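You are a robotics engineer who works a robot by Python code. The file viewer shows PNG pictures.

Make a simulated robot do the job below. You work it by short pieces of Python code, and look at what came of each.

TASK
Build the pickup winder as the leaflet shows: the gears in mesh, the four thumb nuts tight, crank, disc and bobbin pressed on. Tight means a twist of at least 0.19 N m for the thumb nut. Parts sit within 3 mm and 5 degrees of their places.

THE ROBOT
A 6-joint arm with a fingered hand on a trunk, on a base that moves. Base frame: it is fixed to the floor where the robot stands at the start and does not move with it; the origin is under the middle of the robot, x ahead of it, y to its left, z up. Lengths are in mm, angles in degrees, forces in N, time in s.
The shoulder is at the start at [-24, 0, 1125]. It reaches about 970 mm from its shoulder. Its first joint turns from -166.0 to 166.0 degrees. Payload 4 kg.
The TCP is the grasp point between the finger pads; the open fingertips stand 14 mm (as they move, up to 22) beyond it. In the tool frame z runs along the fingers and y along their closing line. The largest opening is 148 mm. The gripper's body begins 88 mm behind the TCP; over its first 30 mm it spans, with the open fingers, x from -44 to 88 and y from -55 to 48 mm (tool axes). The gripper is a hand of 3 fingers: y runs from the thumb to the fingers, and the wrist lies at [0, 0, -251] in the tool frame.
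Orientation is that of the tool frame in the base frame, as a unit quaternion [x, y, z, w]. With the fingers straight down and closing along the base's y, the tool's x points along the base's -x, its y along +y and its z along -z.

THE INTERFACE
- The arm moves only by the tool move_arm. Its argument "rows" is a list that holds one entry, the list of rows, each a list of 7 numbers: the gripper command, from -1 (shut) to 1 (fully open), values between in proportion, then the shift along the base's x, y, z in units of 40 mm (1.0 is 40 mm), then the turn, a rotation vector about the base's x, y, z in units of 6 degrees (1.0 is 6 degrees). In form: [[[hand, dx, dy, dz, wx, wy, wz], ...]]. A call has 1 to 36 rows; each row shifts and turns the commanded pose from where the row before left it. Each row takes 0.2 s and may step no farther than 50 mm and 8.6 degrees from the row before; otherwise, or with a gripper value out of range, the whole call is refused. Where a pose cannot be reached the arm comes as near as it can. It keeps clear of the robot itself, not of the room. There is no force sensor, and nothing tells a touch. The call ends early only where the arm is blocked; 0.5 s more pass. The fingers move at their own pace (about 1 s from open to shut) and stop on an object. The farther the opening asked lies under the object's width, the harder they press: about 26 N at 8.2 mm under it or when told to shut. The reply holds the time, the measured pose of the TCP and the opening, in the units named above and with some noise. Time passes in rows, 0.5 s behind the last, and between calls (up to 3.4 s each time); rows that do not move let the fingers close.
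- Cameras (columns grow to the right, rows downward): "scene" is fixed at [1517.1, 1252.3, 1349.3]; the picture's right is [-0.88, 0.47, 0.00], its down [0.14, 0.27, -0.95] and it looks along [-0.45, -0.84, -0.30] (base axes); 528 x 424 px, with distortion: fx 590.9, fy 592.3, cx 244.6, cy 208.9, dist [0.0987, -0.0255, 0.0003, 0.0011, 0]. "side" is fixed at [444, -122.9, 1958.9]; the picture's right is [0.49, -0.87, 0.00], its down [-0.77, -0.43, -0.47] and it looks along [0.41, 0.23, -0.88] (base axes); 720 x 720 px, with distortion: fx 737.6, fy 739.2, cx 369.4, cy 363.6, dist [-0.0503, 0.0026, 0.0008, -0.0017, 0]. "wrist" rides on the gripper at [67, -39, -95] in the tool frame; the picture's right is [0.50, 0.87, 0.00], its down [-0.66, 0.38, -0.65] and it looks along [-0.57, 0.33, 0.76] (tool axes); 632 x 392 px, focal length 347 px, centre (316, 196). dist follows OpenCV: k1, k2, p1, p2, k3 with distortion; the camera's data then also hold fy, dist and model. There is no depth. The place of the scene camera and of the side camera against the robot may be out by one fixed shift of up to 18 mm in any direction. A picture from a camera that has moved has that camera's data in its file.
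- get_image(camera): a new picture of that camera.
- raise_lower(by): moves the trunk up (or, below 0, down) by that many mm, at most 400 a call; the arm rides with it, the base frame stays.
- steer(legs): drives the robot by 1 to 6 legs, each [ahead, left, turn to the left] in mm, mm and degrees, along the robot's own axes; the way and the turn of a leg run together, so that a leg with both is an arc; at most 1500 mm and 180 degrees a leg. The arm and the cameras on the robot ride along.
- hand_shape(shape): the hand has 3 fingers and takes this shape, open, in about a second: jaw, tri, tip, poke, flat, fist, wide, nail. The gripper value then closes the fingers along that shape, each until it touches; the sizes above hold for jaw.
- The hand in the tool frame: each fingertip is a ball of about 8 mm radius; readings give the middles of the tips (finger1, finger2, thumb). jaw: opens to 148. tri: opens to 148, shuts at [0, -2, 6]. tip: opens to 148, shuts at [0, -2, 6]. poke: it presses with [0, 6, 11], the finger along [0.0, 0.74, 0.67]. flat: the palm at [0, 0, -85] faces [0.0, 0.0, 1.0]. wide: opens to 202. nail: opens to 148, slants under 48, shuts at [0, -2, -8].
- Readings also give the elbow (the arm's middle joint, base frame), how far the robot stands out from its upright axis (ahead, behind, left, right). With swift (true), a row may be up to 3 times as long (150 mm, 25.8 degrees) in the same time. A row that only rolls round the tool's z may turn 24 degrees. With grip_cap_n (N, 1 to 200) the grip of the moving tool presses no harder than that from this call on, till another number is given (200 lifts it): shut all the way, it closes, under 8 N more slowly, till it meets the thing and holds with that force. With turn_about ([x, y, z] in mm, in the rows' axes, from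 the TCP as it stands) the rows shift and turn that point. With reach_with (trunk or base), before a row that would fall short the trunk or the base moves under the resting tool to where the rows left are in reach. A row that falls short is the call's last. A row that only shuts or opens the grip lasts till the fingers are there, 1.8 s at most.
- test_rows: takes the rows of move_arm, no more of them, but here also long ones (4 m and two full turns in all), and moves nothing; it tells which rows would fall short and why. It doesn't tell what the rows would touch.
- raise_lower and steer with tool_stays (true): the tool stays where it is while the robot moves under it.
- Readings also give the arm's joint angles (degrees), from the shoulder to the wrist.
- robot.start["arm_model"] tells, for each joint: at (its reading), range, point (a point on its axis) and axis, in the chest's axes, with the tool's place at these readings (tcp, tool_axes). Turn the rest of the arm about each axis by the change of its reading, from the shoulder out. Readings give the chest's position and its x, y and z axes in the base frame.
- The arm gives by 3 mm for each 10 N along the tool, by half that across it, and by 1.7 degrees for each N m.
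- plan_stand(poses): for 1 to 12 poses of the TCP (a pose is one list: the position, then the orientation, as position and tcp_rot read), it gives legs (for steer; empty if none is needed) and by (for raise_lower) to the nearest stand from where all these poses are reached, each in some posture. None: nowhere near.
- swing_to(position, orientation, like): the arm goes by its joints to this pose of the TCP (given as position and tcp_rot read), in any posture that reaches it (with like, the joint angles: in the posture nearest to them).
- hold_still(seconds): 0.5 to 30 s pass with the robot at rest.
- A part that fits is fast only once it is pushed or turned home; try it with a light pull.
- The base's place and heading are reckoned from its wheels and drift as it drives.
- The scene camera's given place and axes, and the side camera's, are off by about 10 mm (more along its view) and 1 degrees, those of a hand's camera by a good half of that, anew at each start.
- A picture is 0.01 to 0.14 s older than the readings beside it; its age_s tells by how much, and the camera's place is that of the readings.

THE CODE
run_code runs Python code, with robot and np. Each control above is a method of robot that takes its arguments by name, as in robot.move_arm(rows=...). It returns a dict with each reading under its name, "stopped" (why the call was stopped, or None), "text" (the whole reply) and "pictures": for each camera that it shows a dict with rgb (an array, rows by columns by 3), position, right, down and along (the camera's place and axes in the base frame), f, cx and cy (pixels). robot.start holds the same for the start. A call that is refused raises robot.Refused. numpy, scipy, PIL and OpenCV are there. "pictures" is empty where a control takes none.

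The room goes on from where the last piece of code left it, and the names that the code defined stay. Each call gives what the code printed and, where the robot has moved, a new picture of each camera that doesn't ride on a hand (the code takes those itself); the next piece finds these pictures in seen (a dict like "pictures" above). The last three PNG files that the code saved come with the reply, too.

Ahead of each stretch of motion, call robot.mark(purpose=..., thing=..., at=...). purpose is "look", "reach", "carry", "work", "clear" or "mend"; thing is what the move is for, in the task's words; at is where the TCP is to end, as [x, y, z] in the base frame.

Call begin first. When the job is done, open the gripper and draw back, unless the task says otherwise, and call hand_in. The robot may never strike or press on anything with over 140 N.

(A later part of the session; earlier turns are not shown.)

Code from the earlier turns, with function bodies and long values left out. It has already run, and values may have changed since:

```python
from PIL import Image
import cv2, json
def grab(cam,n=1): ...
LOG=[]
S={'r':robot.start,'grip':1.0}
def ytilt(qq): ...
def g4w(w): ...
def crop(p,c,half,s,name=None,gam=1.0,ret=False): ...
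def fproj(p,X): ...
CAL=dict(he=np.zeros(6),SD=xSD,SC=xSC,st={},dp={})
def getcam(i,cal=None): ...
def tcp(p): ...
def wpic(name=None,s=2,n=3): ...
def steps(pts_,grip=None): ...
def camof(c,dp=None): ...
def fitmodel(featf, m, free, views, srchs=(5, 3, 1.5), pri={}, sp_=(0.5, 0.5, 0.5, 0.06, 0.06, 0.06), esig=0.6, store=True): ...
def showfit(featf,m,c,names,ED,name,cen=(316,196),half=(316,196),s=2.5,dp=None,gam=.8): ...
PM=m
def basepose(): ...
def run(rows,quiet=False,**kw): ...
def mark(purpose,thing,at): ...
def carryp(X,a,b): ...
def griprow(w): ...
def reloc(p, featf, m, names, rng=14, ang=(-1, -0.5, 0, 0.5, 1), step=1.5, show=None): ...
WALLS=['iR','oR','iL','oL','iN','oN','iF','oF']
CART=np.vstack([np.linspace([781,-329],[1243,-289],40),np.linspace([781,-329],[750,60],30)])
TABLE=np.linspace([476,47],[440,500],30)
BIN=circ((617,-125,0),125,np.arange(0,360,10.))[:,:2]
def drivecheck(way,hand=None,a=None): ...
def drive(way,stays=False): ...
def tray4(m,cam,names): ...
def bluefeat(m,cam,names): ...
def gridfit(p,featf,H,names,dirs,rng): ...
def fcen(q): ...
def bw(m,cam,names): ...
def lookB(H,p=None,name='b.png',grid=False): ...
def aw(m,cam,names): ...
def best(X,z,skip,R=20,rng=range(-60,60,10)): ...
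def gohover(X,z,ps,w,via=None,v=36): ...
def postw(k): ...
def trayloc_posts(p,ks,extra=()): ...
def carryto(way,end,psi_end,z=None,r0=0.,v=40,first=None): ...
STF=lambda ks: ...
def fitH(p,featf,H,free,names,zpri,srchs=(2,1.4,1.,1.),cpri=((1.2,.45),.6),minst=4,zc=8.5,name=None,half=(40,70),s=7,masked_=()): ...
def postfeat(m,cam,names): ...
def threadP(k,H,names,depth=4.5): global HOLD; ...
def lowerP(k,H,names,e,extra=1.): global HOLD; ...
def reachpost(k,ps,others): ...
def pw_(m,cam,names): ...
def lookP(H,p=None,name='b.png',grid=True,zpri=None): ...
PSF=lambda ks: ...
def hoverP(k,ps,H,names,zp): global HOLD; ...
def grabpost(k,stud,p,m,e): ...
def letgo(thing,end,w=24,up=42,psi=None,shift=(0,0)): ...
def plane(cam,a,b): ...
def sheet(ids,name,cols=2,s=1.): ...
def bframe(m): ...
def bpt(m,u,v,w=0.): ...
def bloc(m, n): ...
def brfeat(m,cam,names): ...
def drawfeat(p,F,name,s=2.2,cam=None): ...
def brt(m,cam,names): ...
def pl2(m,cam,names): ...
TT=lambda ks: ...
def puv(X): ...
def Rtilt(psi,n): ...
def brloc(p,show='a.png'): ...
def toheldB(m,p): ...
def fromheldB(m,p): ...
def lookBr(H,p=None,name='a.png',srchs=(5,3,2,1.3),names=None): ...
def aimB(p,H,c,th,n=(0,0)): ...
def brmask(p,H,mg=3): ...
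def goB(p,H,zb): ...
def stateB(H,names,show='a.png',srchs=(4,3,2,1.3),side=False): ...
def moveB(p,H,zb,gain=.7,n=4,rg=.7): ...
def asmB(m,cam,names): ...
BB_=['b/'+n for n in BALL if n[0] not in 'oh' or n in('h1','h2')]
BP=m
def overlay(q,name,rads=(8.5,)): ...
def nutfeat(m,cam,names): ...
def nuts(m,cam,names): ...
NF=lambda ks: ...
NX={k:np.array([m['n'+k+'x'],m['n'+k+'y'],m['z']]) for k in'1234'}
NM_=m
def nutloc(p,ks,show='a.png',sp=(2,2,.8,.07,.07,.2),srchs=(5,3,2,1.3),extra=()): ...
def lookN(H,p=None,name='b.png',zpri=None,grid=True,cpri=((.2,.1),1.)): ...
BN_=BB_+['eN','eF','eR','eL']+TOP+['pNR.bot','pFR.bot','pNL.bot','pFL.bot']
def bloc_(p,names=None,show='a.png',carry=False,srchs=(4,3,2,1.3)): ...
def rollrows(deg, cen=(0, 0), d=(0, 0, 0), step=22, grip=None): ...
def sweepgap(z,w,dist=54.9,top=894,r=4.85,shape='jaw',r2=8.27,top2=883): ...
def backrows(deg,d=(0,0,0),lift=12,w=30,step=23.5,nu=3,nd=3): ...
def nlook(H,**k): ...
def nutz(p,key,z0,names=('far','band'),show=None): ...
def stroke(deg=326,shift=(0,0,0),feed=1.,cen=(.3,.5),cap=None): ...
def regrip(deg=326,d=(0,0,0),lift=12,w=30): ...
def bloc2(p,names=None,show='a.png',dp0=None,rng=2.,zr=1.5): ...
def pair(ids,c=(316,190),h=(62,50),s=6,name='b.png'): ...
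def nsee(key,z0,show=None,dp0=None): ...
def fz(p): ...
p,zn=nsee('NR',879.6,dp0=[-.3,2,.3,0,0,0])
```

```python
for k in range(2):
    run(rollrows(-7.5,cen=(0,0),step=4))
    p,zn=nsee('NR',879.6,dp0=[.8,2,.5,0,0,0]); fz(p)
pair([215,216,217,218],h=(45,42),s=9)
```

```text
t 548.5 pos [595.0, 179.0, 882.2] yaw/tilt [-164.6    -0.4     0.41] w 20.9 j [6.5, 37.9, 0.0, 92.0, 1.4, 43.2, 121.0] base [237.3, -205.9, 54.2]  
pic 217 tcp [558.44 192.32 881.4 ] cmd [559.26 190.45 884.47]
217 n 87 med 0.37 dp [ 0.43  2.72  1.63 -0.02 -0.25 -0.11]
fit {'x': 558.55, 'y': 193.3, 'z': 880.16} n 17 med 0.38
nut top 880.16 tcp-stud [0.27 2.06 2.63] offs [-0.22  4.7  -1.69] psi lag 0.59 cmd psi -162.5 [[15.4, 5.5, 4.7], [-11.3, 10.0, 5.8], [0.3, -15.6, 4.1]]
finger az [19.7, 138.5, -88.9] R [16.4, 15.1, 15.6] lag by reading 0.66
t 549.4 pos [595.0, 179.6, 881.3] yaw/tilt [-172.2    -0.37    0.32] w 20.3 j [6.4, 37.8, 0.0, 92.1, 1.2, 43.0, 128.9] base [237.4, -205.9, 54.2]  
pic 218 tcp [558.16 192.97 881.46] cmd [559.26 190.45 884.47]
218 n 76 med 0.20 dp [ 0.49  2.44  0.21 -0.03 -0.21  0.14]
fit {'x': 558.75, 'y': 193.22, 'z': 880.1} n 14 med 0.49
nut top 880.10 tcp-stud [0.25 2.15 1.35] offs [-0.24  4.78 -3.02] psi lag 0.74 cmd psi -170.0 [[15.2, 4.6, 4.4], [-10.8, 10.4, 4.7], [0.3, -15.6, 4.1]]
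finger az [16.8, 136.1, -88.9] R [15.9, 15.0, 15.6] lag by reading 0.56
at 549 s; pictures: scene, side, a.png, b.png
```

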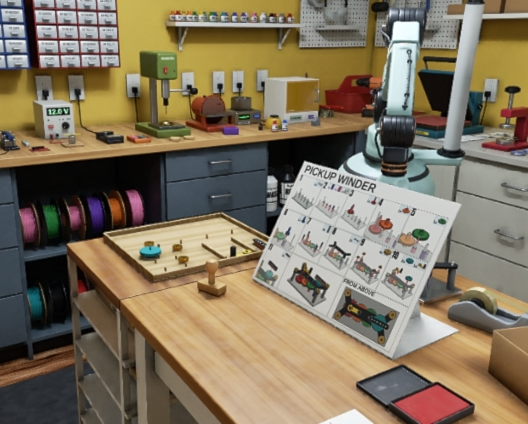

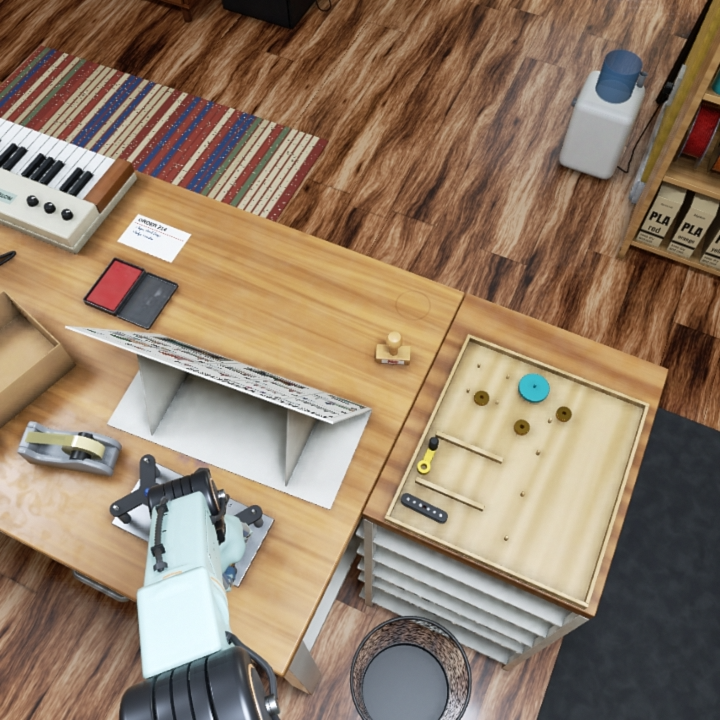

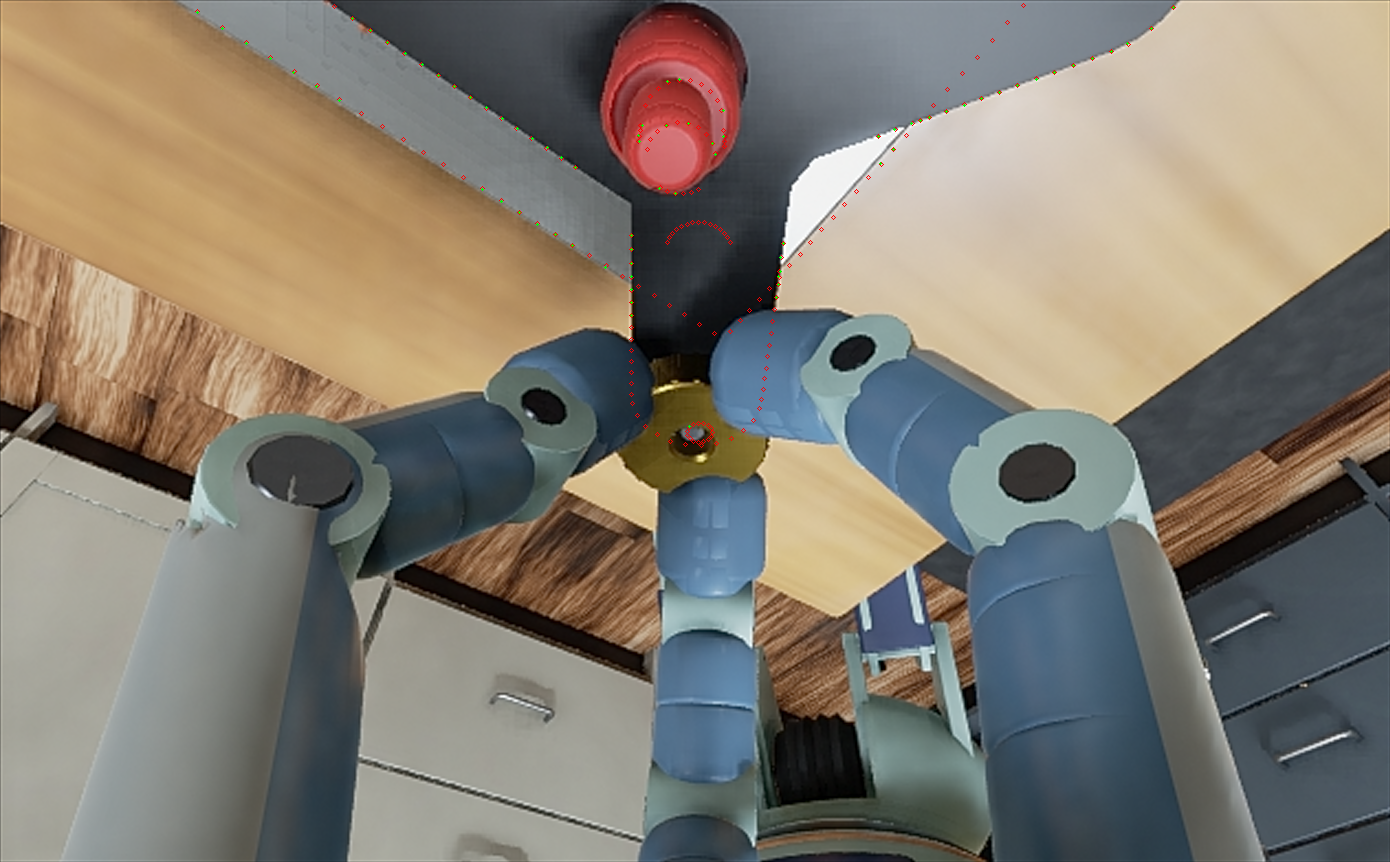

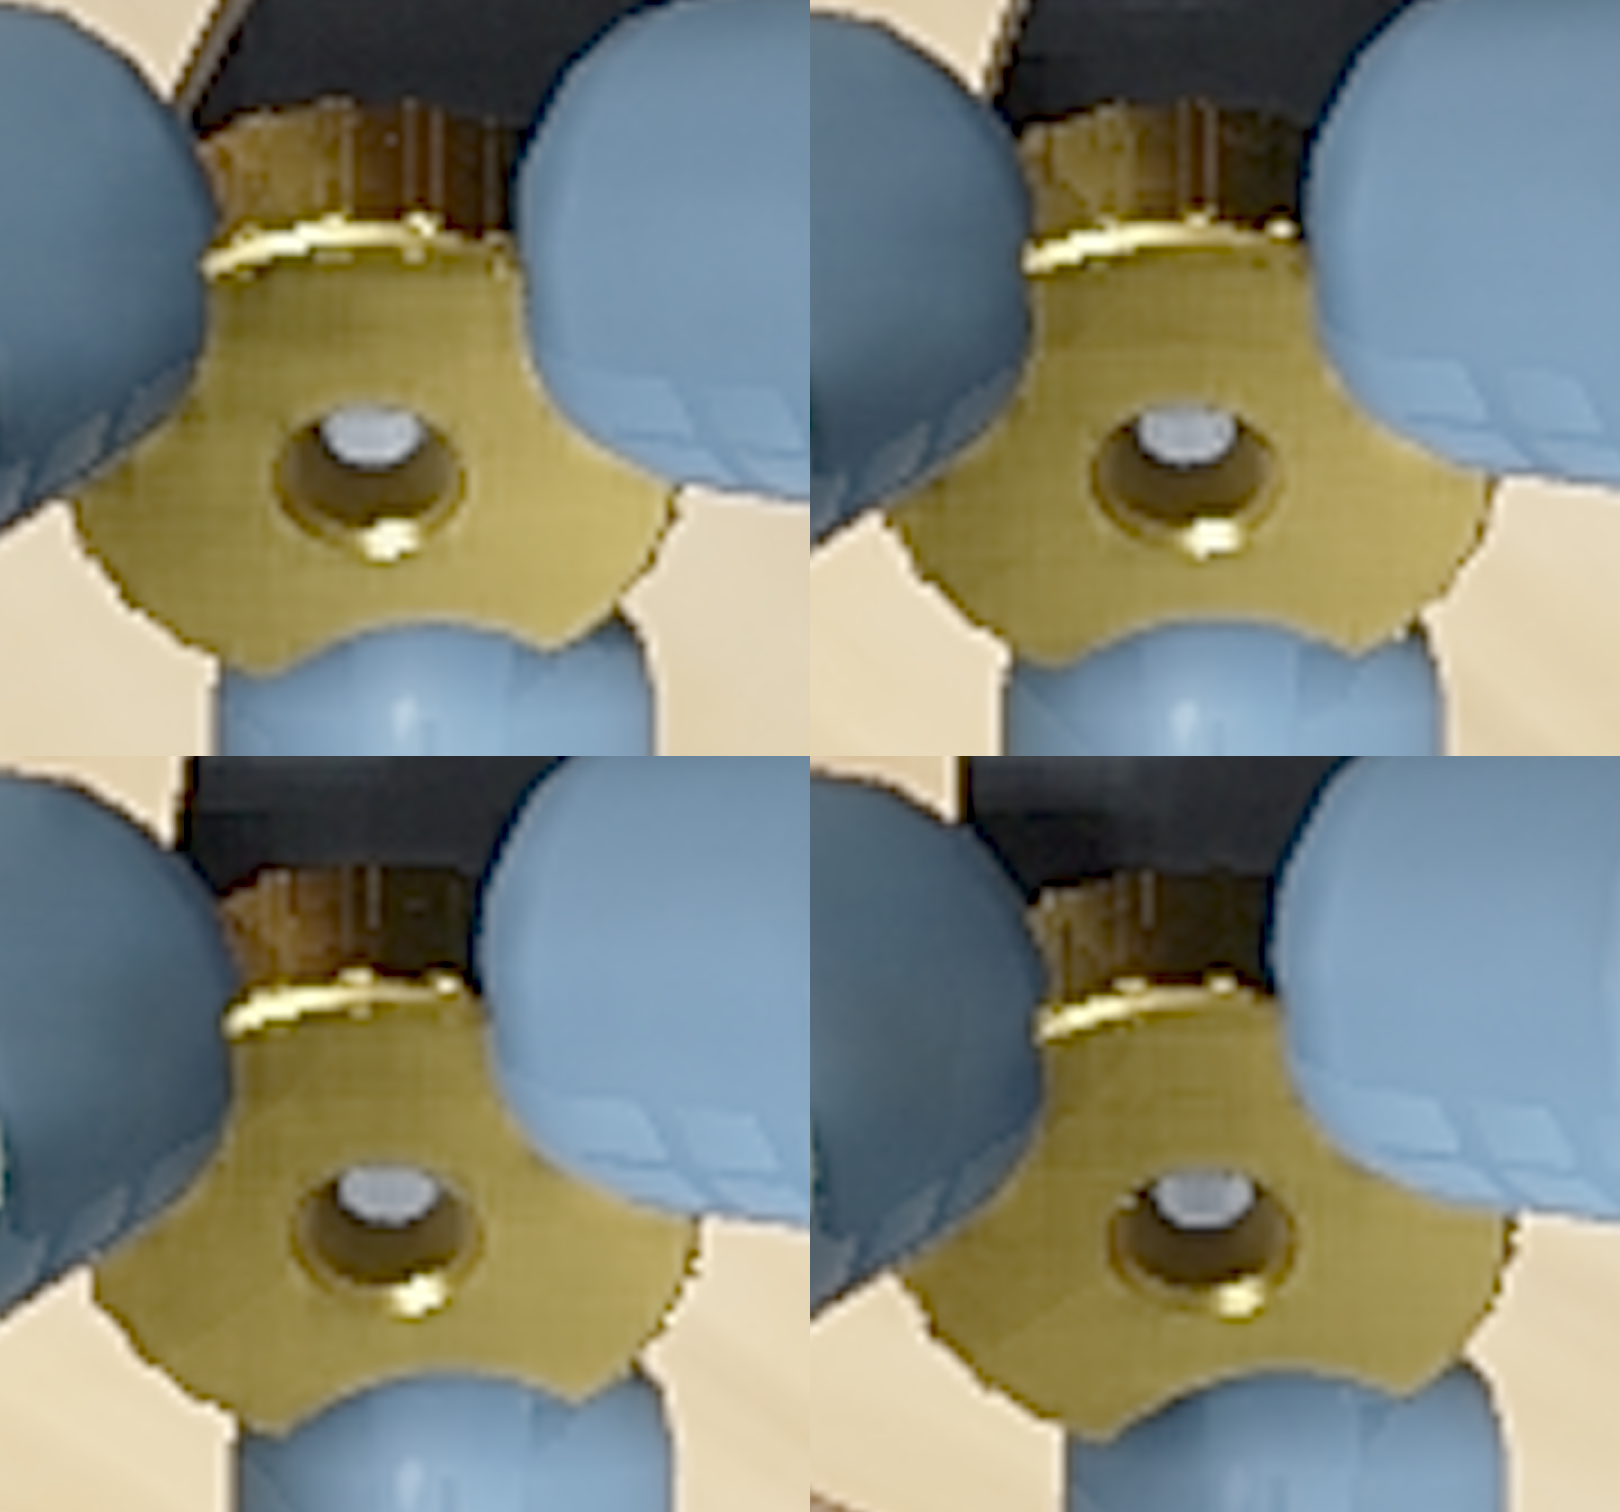

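```python
run(rollrows(-22.5,cen=(0,0),step=4.5))
p,zn=nsee('NR',879.6,dp0=[.8,2,.5,0,0,0]); fz(p)
pair([218,219],h=(45,42),s=9)
```

```text
t 550.9 pos [597.1, 178.7, 882.1] yaw/tilt [165.3   -0.18   0.37] w 21.0 j [6.6, 37.7, 0.0, 92.2, 1.5, 42.8, 150.8] base [237.4, -205.9, 54.2]  
pic 219 tcp [559.87 192.16 882.15] cmd [559.26 190.45 884.47]
219 n 126 med 0.27 dp [ 2.72  0.57  1.84  0.08 -0.14  0.3 ]
fit {'x': 558.79, 'y': 193.28, 'z': 881.19} n 19 med 0.32
nut top 881.19 tcp-stud [ 4.14 -0.49  2.57] offs [ 3.65  2.14 -0.71] psi lag 0.95 cmd psi 167.5 [[12.2, 4.6, 3.9], [-12.2, 11.9, 4.8], [0.3, -15.6, 4.1]]
finger az [20.7, 135.7, -88.9] R [13.0, 17.0, 15.6] lag by reading 0.56
at 551 s; pictures: scene, side, a.png, b.png
```

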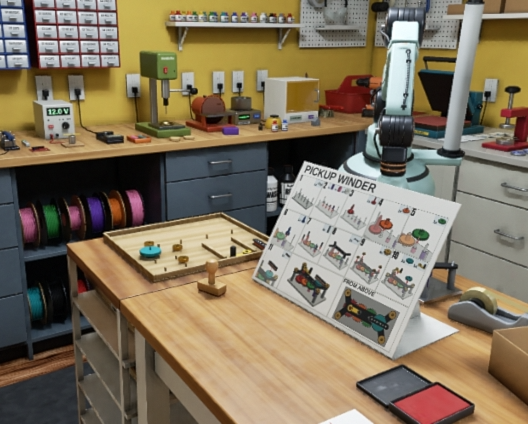

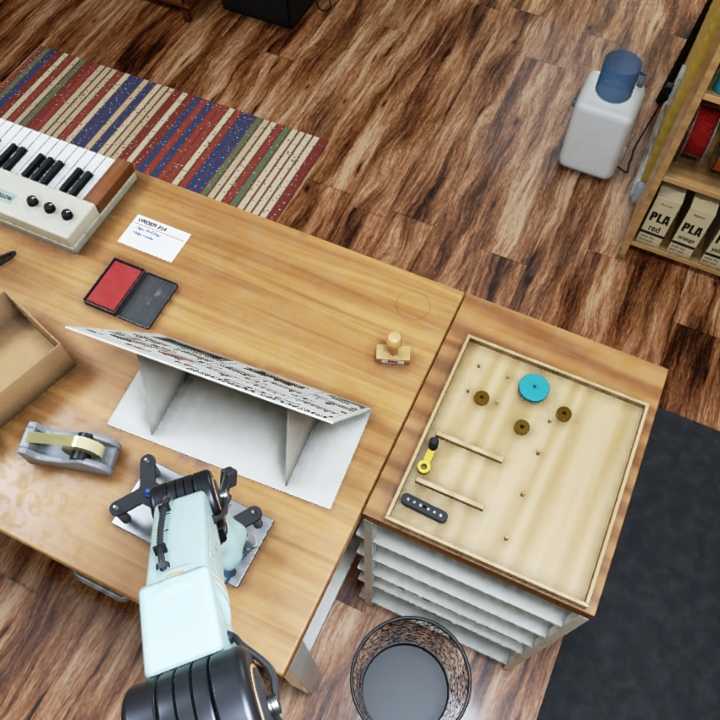

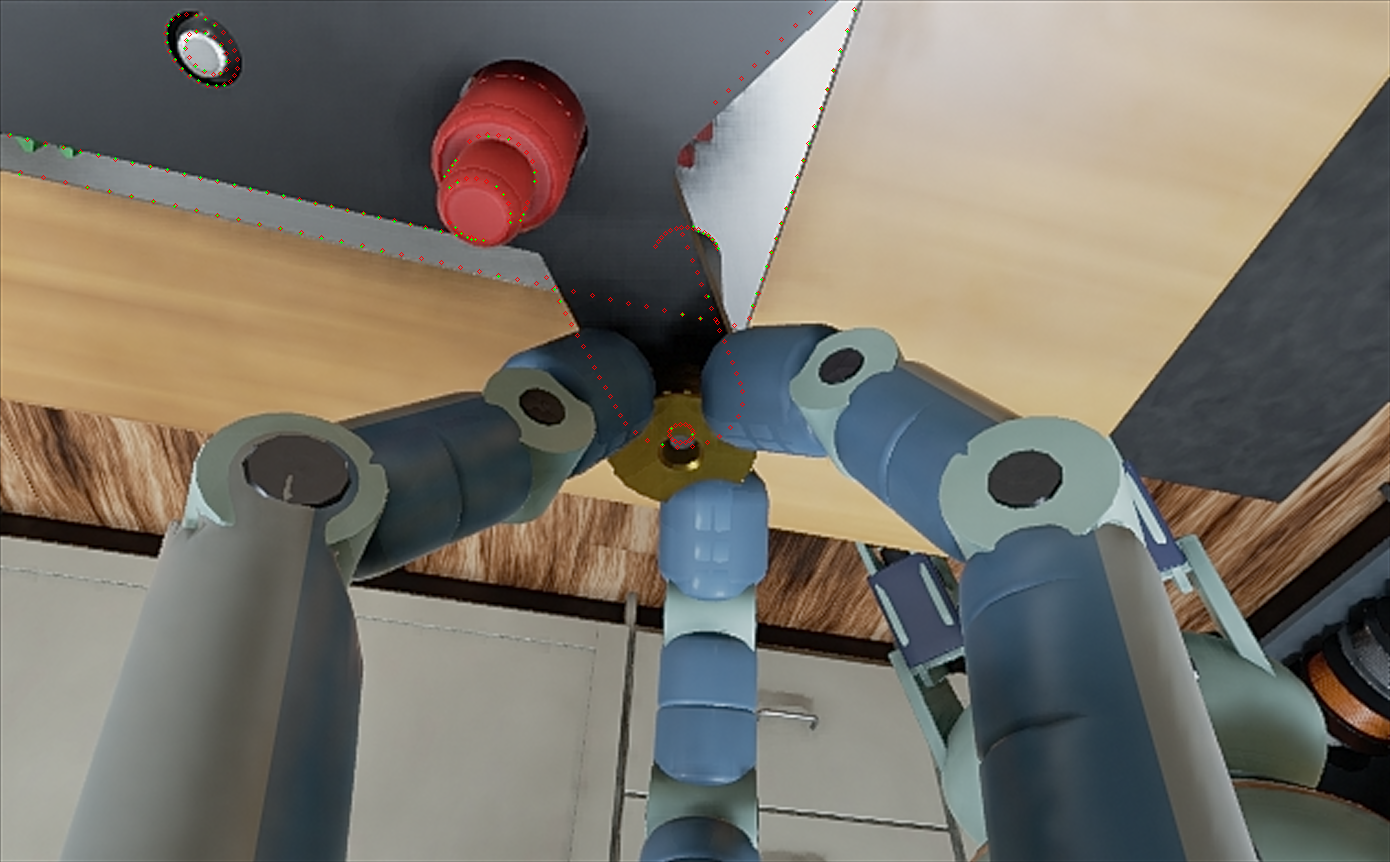

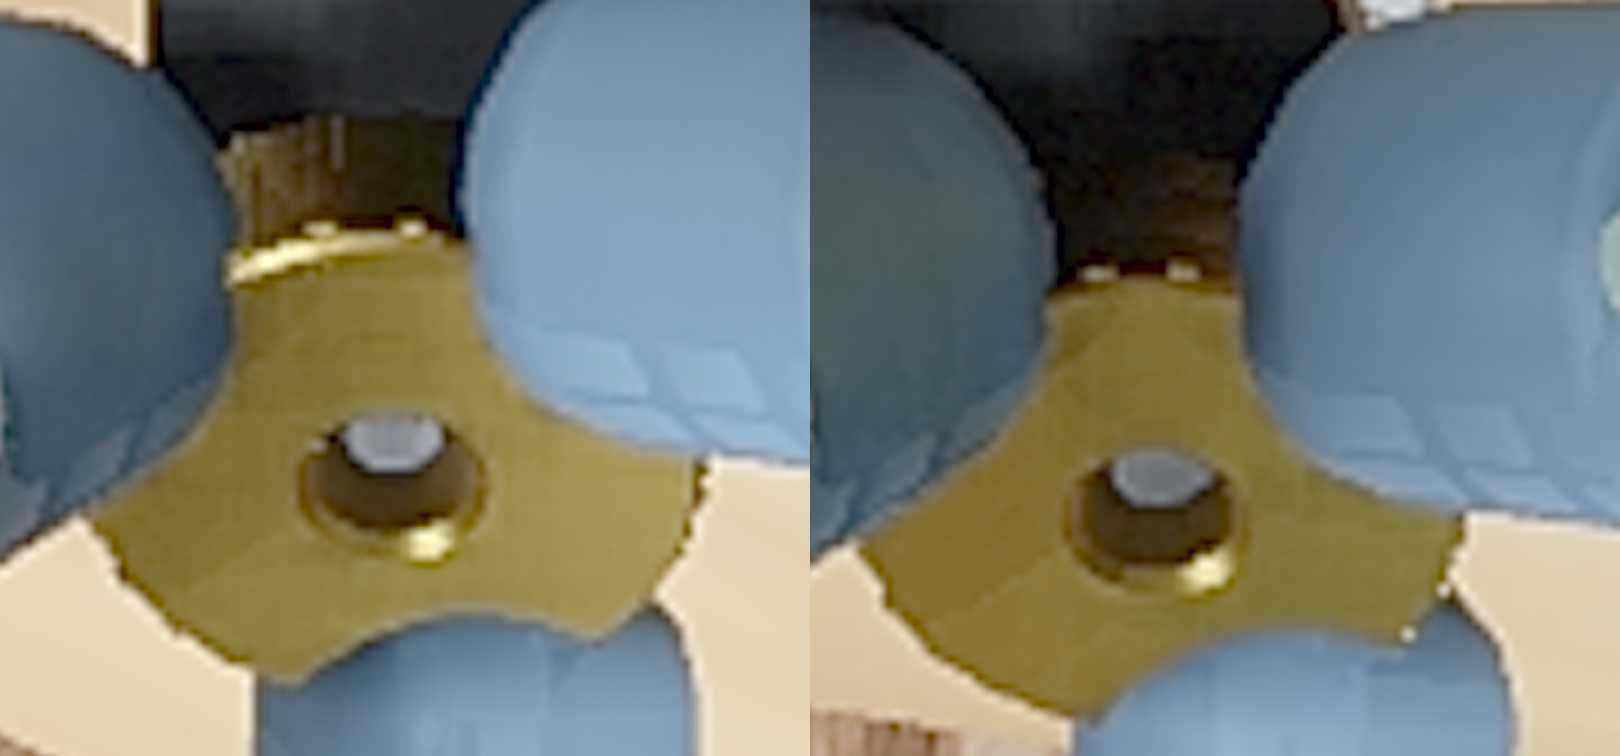

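```python
mark('clear','thumb nut',[559,191,884.5])
run(griprow(40))
p,zn=nsee('NR',879.6,dp0=[1.5,1.5,.8,0,0,0]); fz(p)
pair([219,220],h=(45,42),s=9)
```

```text
t 552.1 pos [594.9, 179.2, 883.5] yaw/tilt [164.83   0.05   0.34] w 42.4 j [6.5, 37.6, 0.0, 92.3, 1.6, 42.8, 151.5] base [237.4, -205.9, 54.2]  
pic 220 tcp [558.22 192.74 882.82] cmd [559.26 190.45 884.47]
220 n 129 med 0.30 dp [ 2.74  0.97  2.04  0.08 -0.21  0.32]
fit {'x': 558.77, 'y': 193.06, 'z': 880.57} n 7 med 0.05
nut top 880.57 tcp-stud [2.61 0.45 3.97] offs [2.12 3.09 0.06] psi lag 0.43 cmd psi 167.5 [[25.4, 14.0, 5.8], [-25.4, 14.1, 6.6], [0.1, -27.4, 5.2]]
finger az [28.9, 151.0, -89.8] R [29.0, 29.1, 27.4] lag by reading 0.09
at 552 s; pictures: scene, side, a.png, b.png
```

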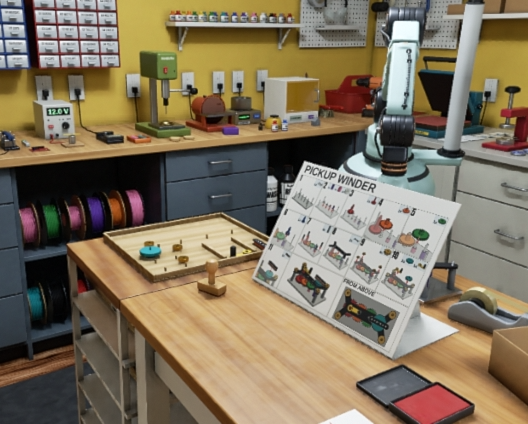

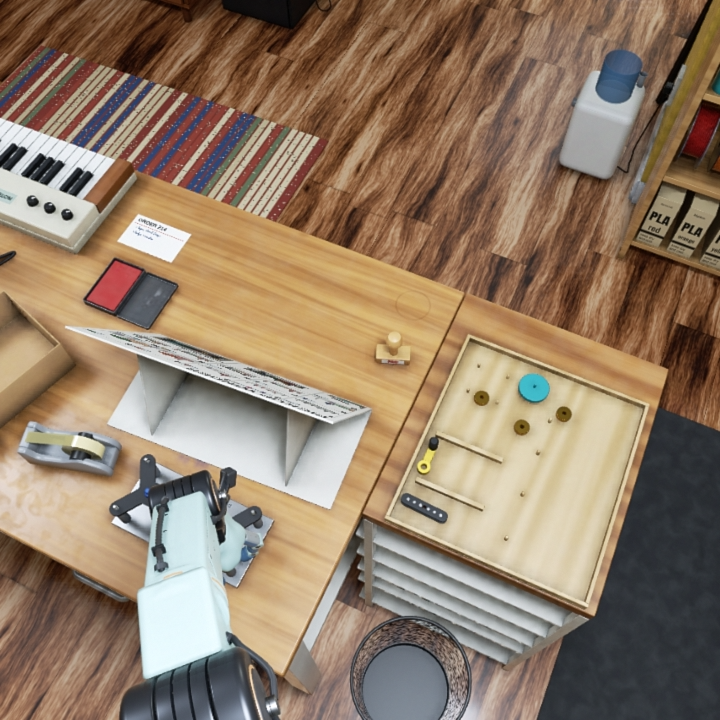

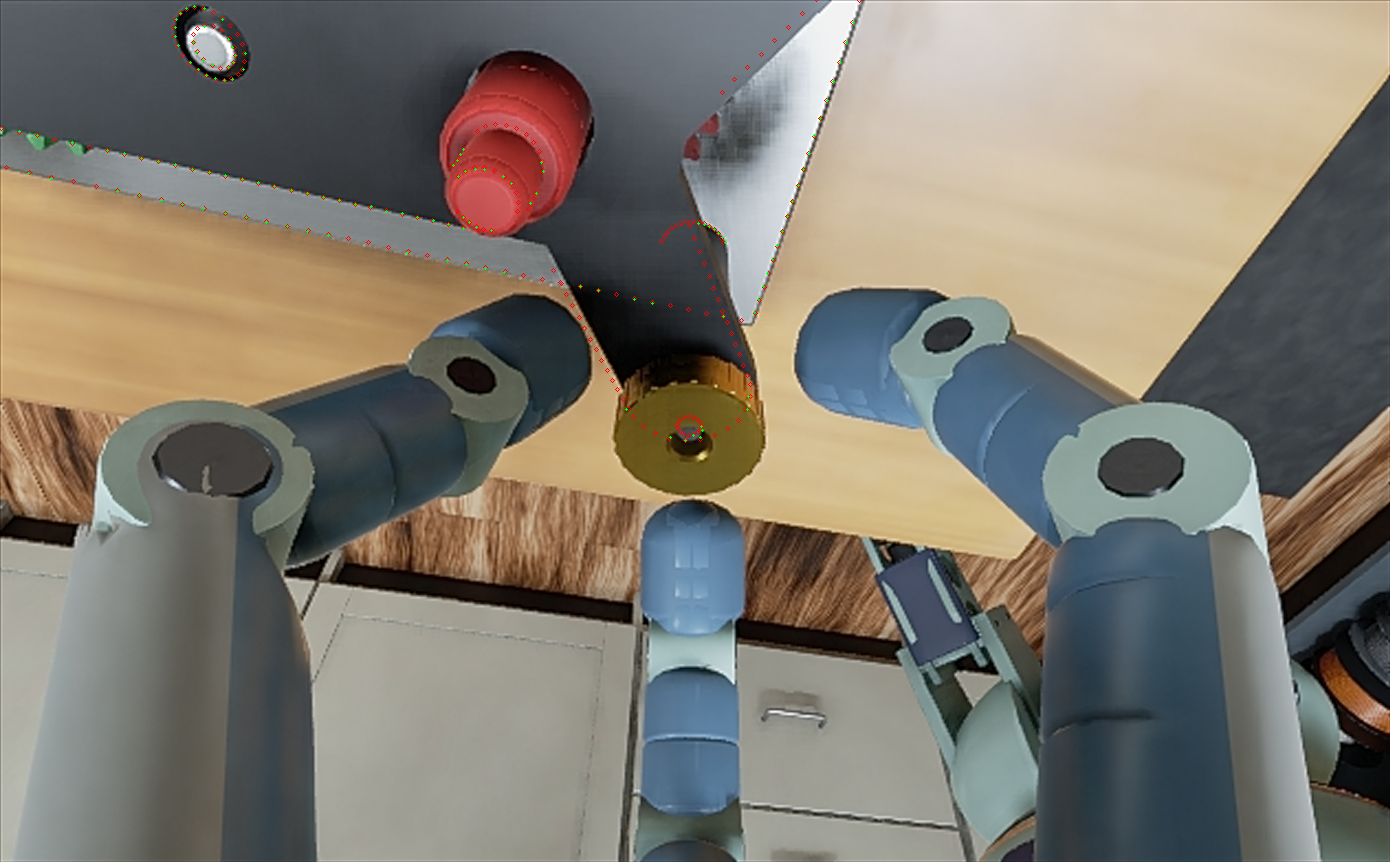

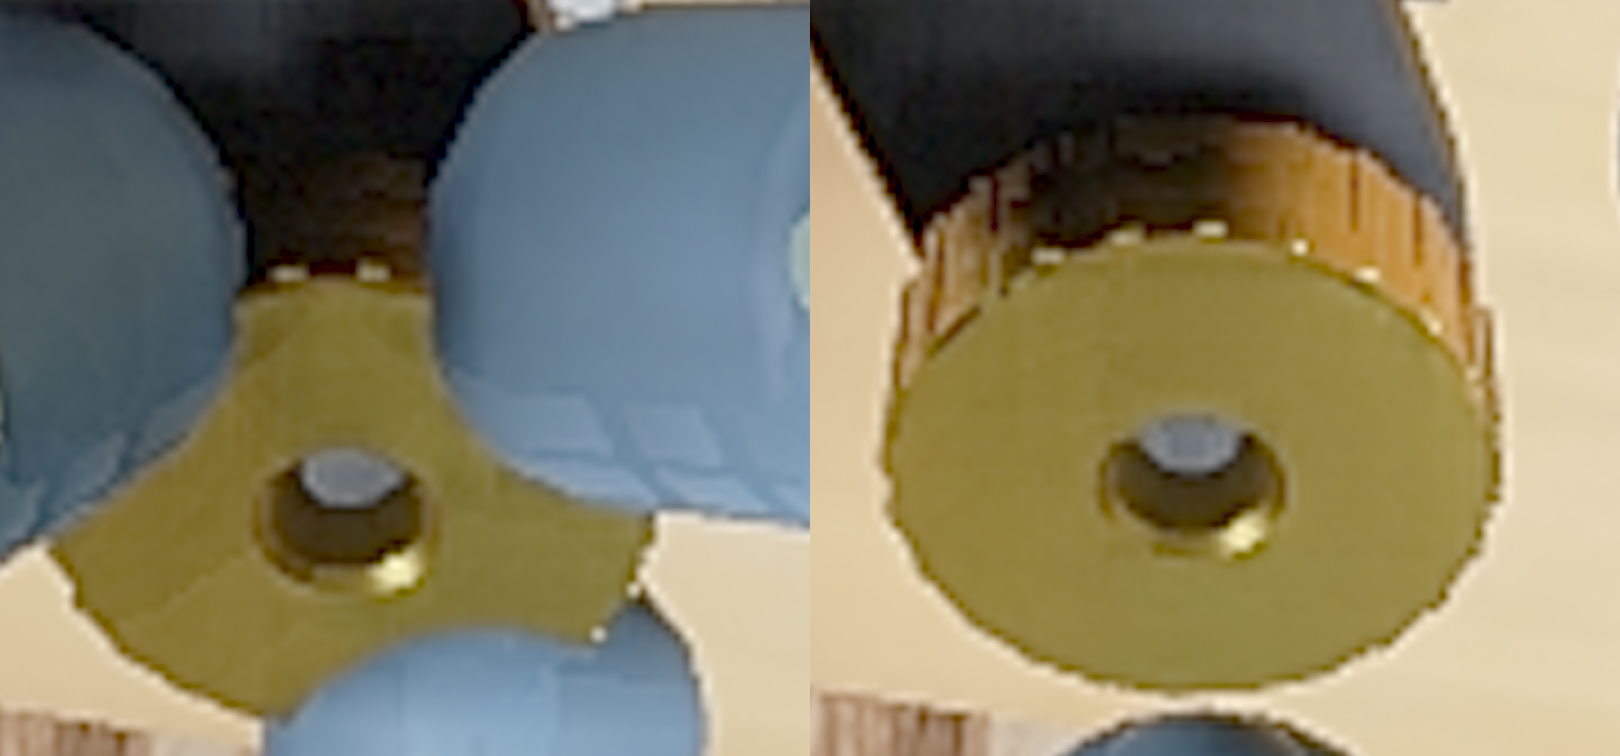

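```python
q=grab('side',4); cam=dict(camof('SD')); cam['rgb']=q['rgb']; cam['f32']=q['rgb'].astype(np.float32)
t,Rt=tcp(p); C=getcam(p['id'])['position']; print(t,C,fproj(cam,C))
im,M=crop(cam,(235,480),(110,110),5,gam=.7,ret=True)
def dr(X,col,r=2):
    for a in fproj(cam,np.atleast_2d(X))@M[:,:2].T+M[:,2]: cv2.circle(im,(int(a[0]),int(a[1])),r,col,-1)
an=np.radians(np.arange(0,360,5))
for z,col in((95,(255,0,0)),(130,(0,255,0))):
    for r_ in (80,100): dr(np.c_[t[0]+r_*np.cos(an),t[1]+r_*np.sin(an),np.full(len(an),t[2]+z)],col)
dr(C,(255,255,0),5)
Image.fromarray(im).save('a.png')
print(NX,NM_)
```

```text
[561.38 193.53 884.53] [642.35 217.81 979.55] [230.48 485.83]
{'1': array([ 792.54, -102.95,  818.59]), '2': array([1003.64, -100.06,  818.59]), '3': array([1062.34, -153.49,  818.59]), '4': array([1019.91,  -16.36,  818.59])} {'r': np.float64(12.939520097065158), 'rf': np.float64(12.866321631922096), 'hb': np.float64(8.963428363892739), 'ri': np.float64(3.8510520404342463), 'H': 12.3, 'z': np.float64(818.5912968136274), 'n1x': np.float64(792.5363982779149), 'n1y': np.float64(-102.94883553733567), 'n2x': np.float64(1003.64400831199), 'n2y': np.float64(-100.06173470149707), 'n3x': np.float64(1062.340403792953), 'n3y': np.float64(-153.49030157706963), 'n4x': np.float64(1019.9065262744031), 'n4y': np.float64(-16.358920664893926)}
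at 552 s; pictures: a.png
```

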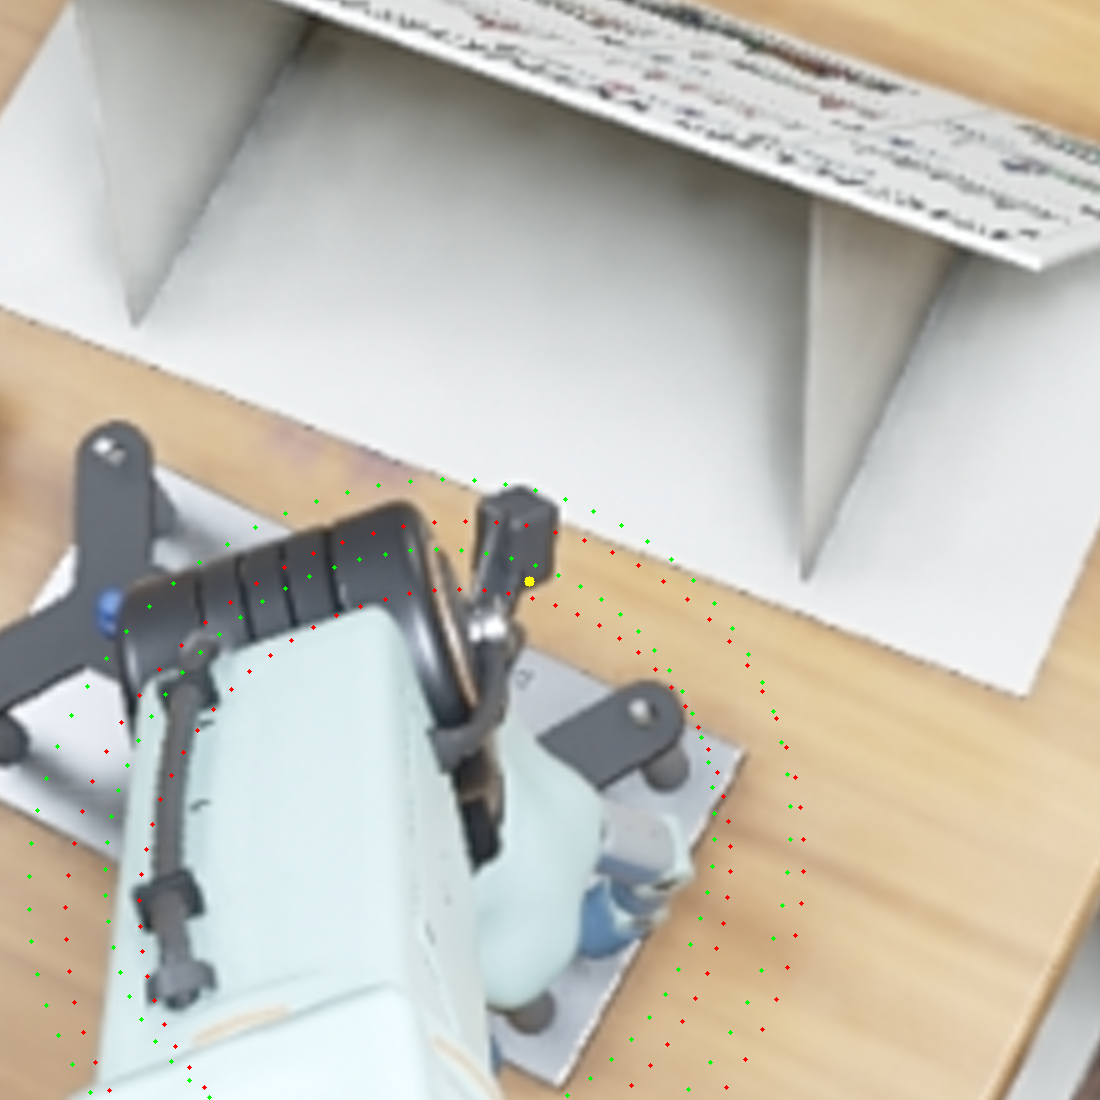

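```python
b=basepose(); print(b)
for way in ([(345,-455,55),(565,-565,50)],[(335,-480,57),(560,-560,52)],[(560,-560,20)],[(560,-570,100)]):
    hand=carryp(np.array([965,-140,925.]),np.array(way[-1],float),b); print(hand.round()); drivecheck(way,hand=hand)
print(BIN.min(0),BIN.max(0),CART[[0,39]],TABLE[[0,-1]])
print([ (l['time_s'],l['robot x, y, heading']) for a,l in zip(LOG[-120:-1],LOG[-119:]) if np.abs(np.array(a['robot x, y, heading'])-l['robot x, y, heading']).max()>5])
```

```text
[ 219.62 -209.97   56.96]
[565. 260. 925.]
legs [[-133.0, -241.0, -2.0], [47.0, -242.0, -5.0]] box gaps bin/cart/table [[-62, 68, 118], [-9, 66, 165]] round cart 320 | hand-leaflet 105 hand ends [ 965. -140.  925.] min y -565
[587. 243. 925.]
legs [[-164.0, -244.0, 0.0], [66.0, -230.0, -5.0]] box gaps bin/cart/table [[-60, 75, 122], [-1, 64, 173]] round cart 320 | hand-leaflet 114 hand ends [ 965. -140.  925.] min y -560
[291. 369. 925.]
legs [[50.0, -494.0, -37.0]] box gaps bin/cart/table [[-100, 33, 33]] round cart 305 | hand-leaflet 20 hand ends [ 965. -140.  925.] min y -560
[ 809. -172.  925.]
legs [[-292.0, -415.0, 43.0]] box gaps bin/cart/table [[-67, -21, 131]] round cart 327 | hand-leaflet 294 hand ends [ 965. -140.  925.] min y -570
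[ 492. -250.] [742.   0.] [[ 781. -329.]
 [1243. -289.]] [[476.  47.]
 [440. 500.]]
[(296.6, [865.4, -610.1, 93.0]), (313.1, [204.4, -127.4, 55.1]), (330.1, [940.1, -608.6, 92.6]), (345.3, [289.8, -305.6, 53.5]), (359.7, [970.9, -609.9, 93.9]), (375.8, [278.6, -287.3, 54.1]), (390.1, [911.8, -627.7, 89.0]), (407.6, [227.4, -124.2, 54.0]), (423.3, [916.3, -641.5, 88.7]), (439.5, [196.9, -81.8, 50.1]), (451.6, [379.8, -531.0, 54.7]), (467.2, [237.5, -206.3, 54.2])]
at 552 s; pictures: none, as the robot has not moved
```

```python
way=[(345,-490,57),(565,-565,56)]; end=np.array([932,-175,925.]); b=basepose()
hand=carryp(end,np.array(way[-1],float),b); print(hand); drivecheck(way,hand=hand)
def liftroll(way,deg,r0=.35,v=40,wmax=20,grips=()):
    # like path, with a roll of deg (may be over 180) between the share r0 and the end
    Pw=np.array([S['cp']]+[np.array(w,float) for w in way])
    for it in range(3):
        if len(Pw)<3: break
        Q=[Pw[0]]
        for i in range(len(Pw)-1):
            if i>0: Q.append(.75*Pw[i]+.25*Pw[i+1])
            if i<len(Pw)-2: Q.append(.25*Pw[i]+.75*Pw[i+1])
        Pw=np.array(Q+[Pw[-1]])
    L=np.r_[0,np.cumsum(np.linalg.norm(np.diff(Pw,axis=0),axis=1))]+np.arange(len(Pw))*1e-9; s=np.linspace(0,1,401); ur=np.clip((s-r0)/(1-r0),0,1)
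    Tc=np.r_[0,np.cumsum(np.maximum(L[-1]/400/v,abs(deg)*np.diff(ur)/wmax))]; n=int(np.ceil(1.18*Tc[-1])); t=np.linspace(0,1,n+1); u=.35*(3*t*t-2*t**3)+.65*t
    ss=np.interp(u*Tc[-1],Tc,s); pp=np.array([np.interp(ss*L[-1],L,Pw[:,i]) for i in range(3)]).T; uu=np.interp(ss,s,ur); rows=[]
    for i in range(n):
        g=S['grip']
        for sh,w in grips:
            if ss[i]>=sh-1e-9: g=g4w(w)
        rows.append([float(g),*((pp[i+1]-pp[i])/40).tolist(),0,0,float(deg*(uu[i+1]-uu[i])/6)])
    return rows
c=S['cp'].copy(); psi_end=112; dps=(psi_end+b[2]-way[-1][2])-(167.5-360)
rows=liftroll([c+[0,0,25],c+[0,0,42],hand],dps,r0=.36,v=22,wmax=22,grips=[(.4,33)]); print(dps,len(rows),np.round(np.array(rows)[:,1:]*[40,40,40,6,6,6],1))
```

```text
[580.03 186.12 925.  ]
legs [[-166.0, -258.0, 0.0], [59.0, -225.0, -1.0]] box gaps bin/cart/table [[-62, 73, 122], [15, 62, 204]] round cart 320 | hand-leaflet 140 hand ends [ 932. -175.  925.] min y -565
305.45940816667917 18 [[ 0.   0.  12.8  0.   0.   0. ]
 [ 0.   0.   9.3  0.   0.   6.1]
 [ 0.   0.   2.   0.   0.  16.4]
 [ 0.   0.   2.2  0.   0.  17.8]
 [ 0.   0.   2.4  0.   0.  18.9]
 [ 0.   0.   2.5  0.   0.  19.9]
 [ 0.   0.   2.6  0.   0.  20.6]
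 [ 0.3 -0.1  2.6  0.   0.  21.1]
 [ 1.2 -0.3  2.3  0.   0.  21.3]
 [ 2.  -0.4  1.6  0.   0.  21.3]
 [ 2.5 -0.5  0.7  0.   0.  21.1]
 [ 2.5 -0.5  0.2  0.   0.  20.6]
 [ 2.4 -0.5 -0.   0.   0.  19.9]
 [ 2.3 -0.5 -0.1  0.   0.  18.9]
 [ 2.2 -0.4 -0.2  0.   0.  17.8]
 [ 2.  -0.4 -0.1  0.   0.  16.4]
 [ 1.8 -0.4 -0.1  0.   0.  14.7]
 [ 1.6 -0.3 -0.1  0.   0.  12.8]]
at 552 s; pictures: none, as the robot has not moved
```

```python
end=np.array([935,-172,932.]); hand=carryp(end,np.array(way[-1],float),b)
mark('clear','thumb nut',hand)
run(liftroll([c+[0,0,26],c+[3,0,44],hand],165,r0=.3,v=22,wmax=23,grips=[(.4,33)]),swift=True)
pl=wpic(); 
mark('reach','thumb nut',[1003.6,-100.1,821])
drive(way); p=wpic('a.png'); Image.fromarray(pl['rgb']).resize((1264,784),Image.LANCZOS).save('b.png')
```

```text
t 554.6 pos [619.9, 177.2, 929.7] yaw/tilt [-30.13   0.08  -0.14] w 33.2 j [8.5, 34.8, 0.0, 88.3, 1.6, 49.2, -15.4] base [237.4, -205.9, 54.2]  
pic 221 tcp [582.52 191.74 929.31] cmd [582.98 189.17 932.  ]
legs [[-166.0, -258.0, 0.0], [59.0, -225.0, -1.0]] box gaps bin/cart/table [[-62, 73, 122], [15, 62, 204]] round cart 320 | hand-leaflet 136 hand ends [ 935. -172.  932.] min y -565
t 559.9 pos [952.5, -194.6, 930.8] yaw/tilt [-30.49   0.11  -0.03] w 33.2 j [8.5, 34.8, 0.0, 88.3, 1.5, 49.2, -15.2] base [565.8, -577.2, 53.7]  
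base [ 565.51 -565.03   56.46] cp [ 933.34 -164.26  930.8 ] psi cmd [-27.73  -0.     0.  ]
pic 222 tcp [ 933.27 -164.03  930.17] cmd [ 933.34 -164.26  930.8 ]
at 560 s; pictures: scene, side, a.png, b.png
```

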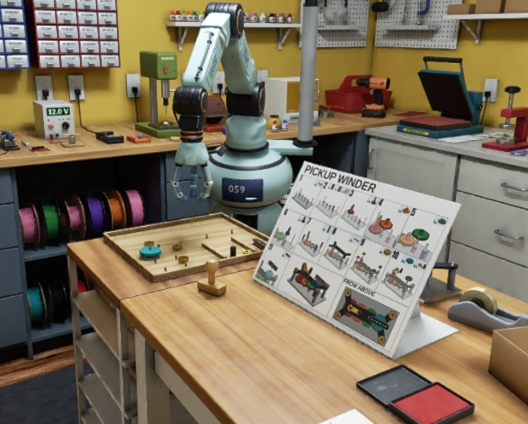

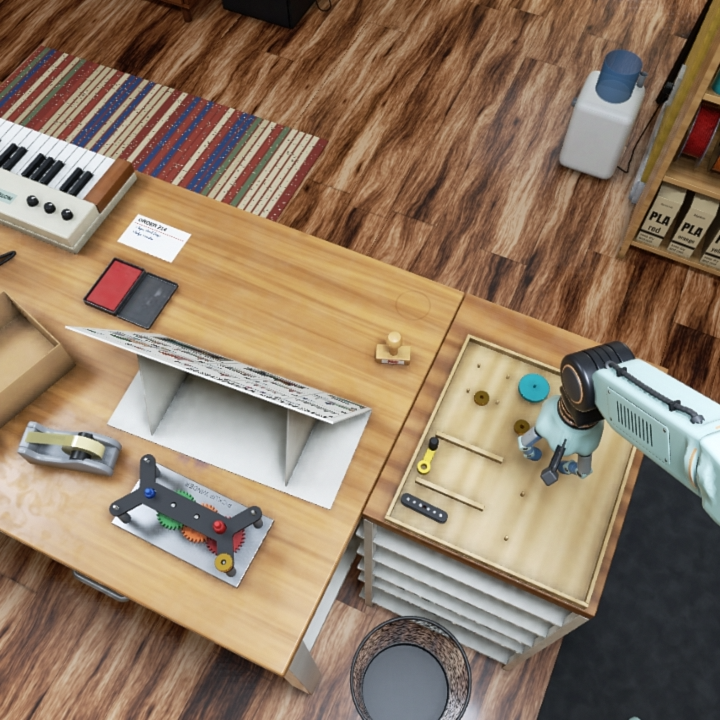

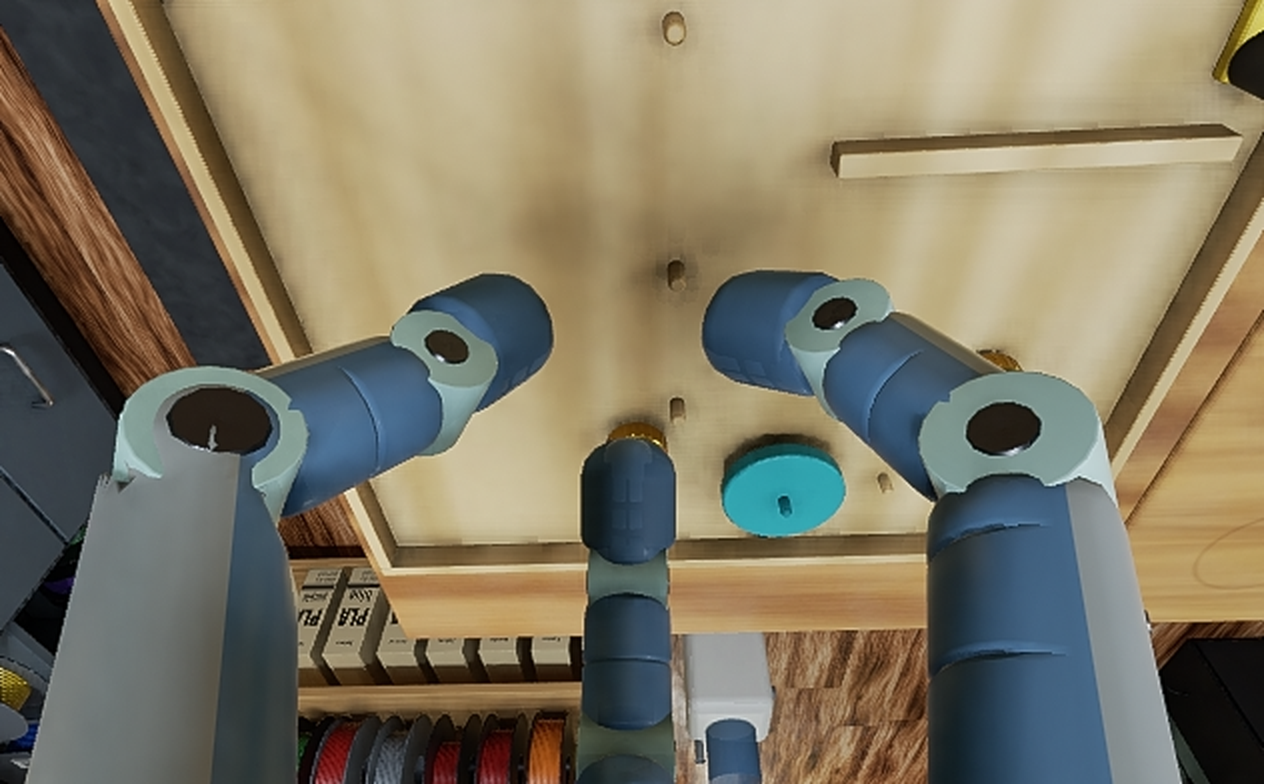

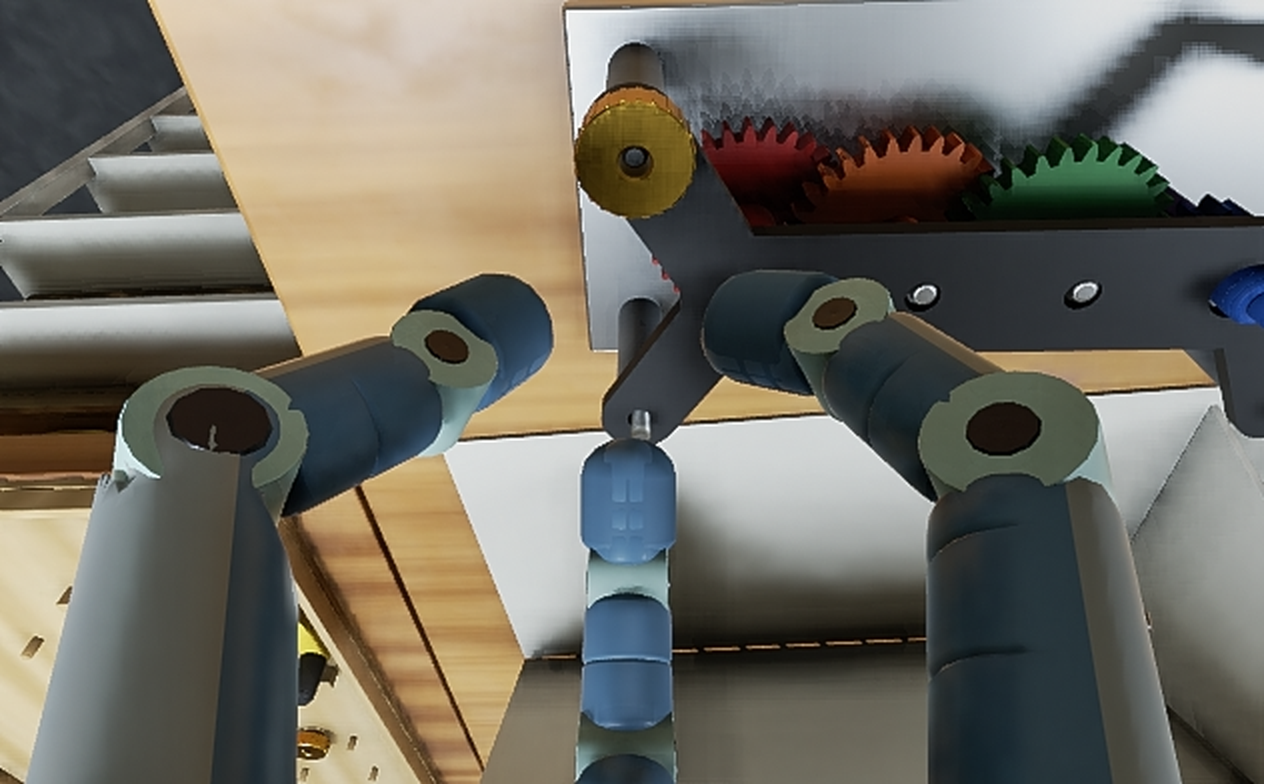

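```python
reloc(p,nuts,NM_,WALLS,rng=24,step=2,show='a.png'); S['cp']=tcp(p)[0]
# bridge pose after the first nut
for i in (221,213,220,207,200): CAL['dp'][i]=np.array([.7,1.6,.6,0,0,0.])
nm=[n for n in BN_]
m,ED,dps=fitmodel(asmB,dict(BP,y=BP['y']-.7),['x','y','z','th','tx','ty'],{i:nm for i in (221,213,220,207,200)},srchs=(4,3,2,1.3),sp_=(1.5,1.5,1.,.1,.1,.2),pri=dict(x=1,y=1,z=.5,th=.5,tx=.004,ty=.004))
print({k:round(float(m[k]),4) for k in('x','y','z','th','tx','ty')},PM)
showfit(asmB,m,221,nm,ED[221],'b.png',s=2.2)
# base against the first side picture
cam=dict(camof('SD')); q=grab('side',4); cam['rgb']=q['rgb']; cam['f32']=q['rgb'].astype(np.float32)
im,M=crop(cam,(190,520),(100,85),6,gam=.8,ret=True)
F=asmB(m,cam,['eN','eF','eR','eL']+[n for n in BB_ if not n.endswith('_')])
for X,_ in F.values():
    for a in fproj(cam,X)@M[:,:2].T+M[:,2]: cv2.circle(im,(int(a[0]),int(a[1])),1,(255,0,0),-1)
Image.fromarray(im).save('c.png')
```

```text
222 n 155 med 0.16 dp [ 0.35  1.06 -0.32 -0.01  0.02 -0.43]
222 n 155 med 0.16 dp [ 0.02  0.02 -0.3  -0.01  0.02 -0.  ]
st [-28.38  25.76   2.83] base [ 566.17 -562.29   56.53] tcp [ 933.44 -160.86  929.83] cmd [ 933.53 -161.08  930.8 ]
221 n 313 med 0.22 dp [ 1.23  1.46  0.45 -0.14  0.02  0.41]
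213 n 177 med 0.22 dp [1.19 1.88 0.03 0.05 0.16 0.03]
220 n 162 med 0.27 dp [ 2.93  1.31  0.37 -0.1   0.03  0.36]
207 n 143 med 0.17 dp [-0.25  1.94  0.48 -0.06 -0.01  0.06]
200 n 245 med 0.19 dp [-0.47  1.13  0.35  0.04 -0.    0.03]
{'x': 594.5396, 'y': 293.1082, 'z': 866.8831, 'th': 94.5104, 'tx': -0.0015, 'ty': 0.0018} {'x': np.float64(593.7040093983616), 'y': np.float64(293.88145405607287), 'th': np.float64(4.565335767394934), 'z': np.float64(810.9907949466042), 'a': 117.0, 'b': 58.7, 'u0': -63.3, 'u1': -21.1, 'u2': 21.1, 'u3': 63.3, 'ra': np.float64(3.913461694965225), 'h0': np.float64(55.70903405972539), 'h1': np.float64(55.70903405972539), 'h2': np.float64(55.70903405972539), 'h3': np.float64(55.70903405972539), 'su': 97.7, 'sv': 42.85, 'rs': np.float64(2.7703296647816646), 'hs': 65.2}
at 560 s; pictures: a.png, b.png, c.png
```

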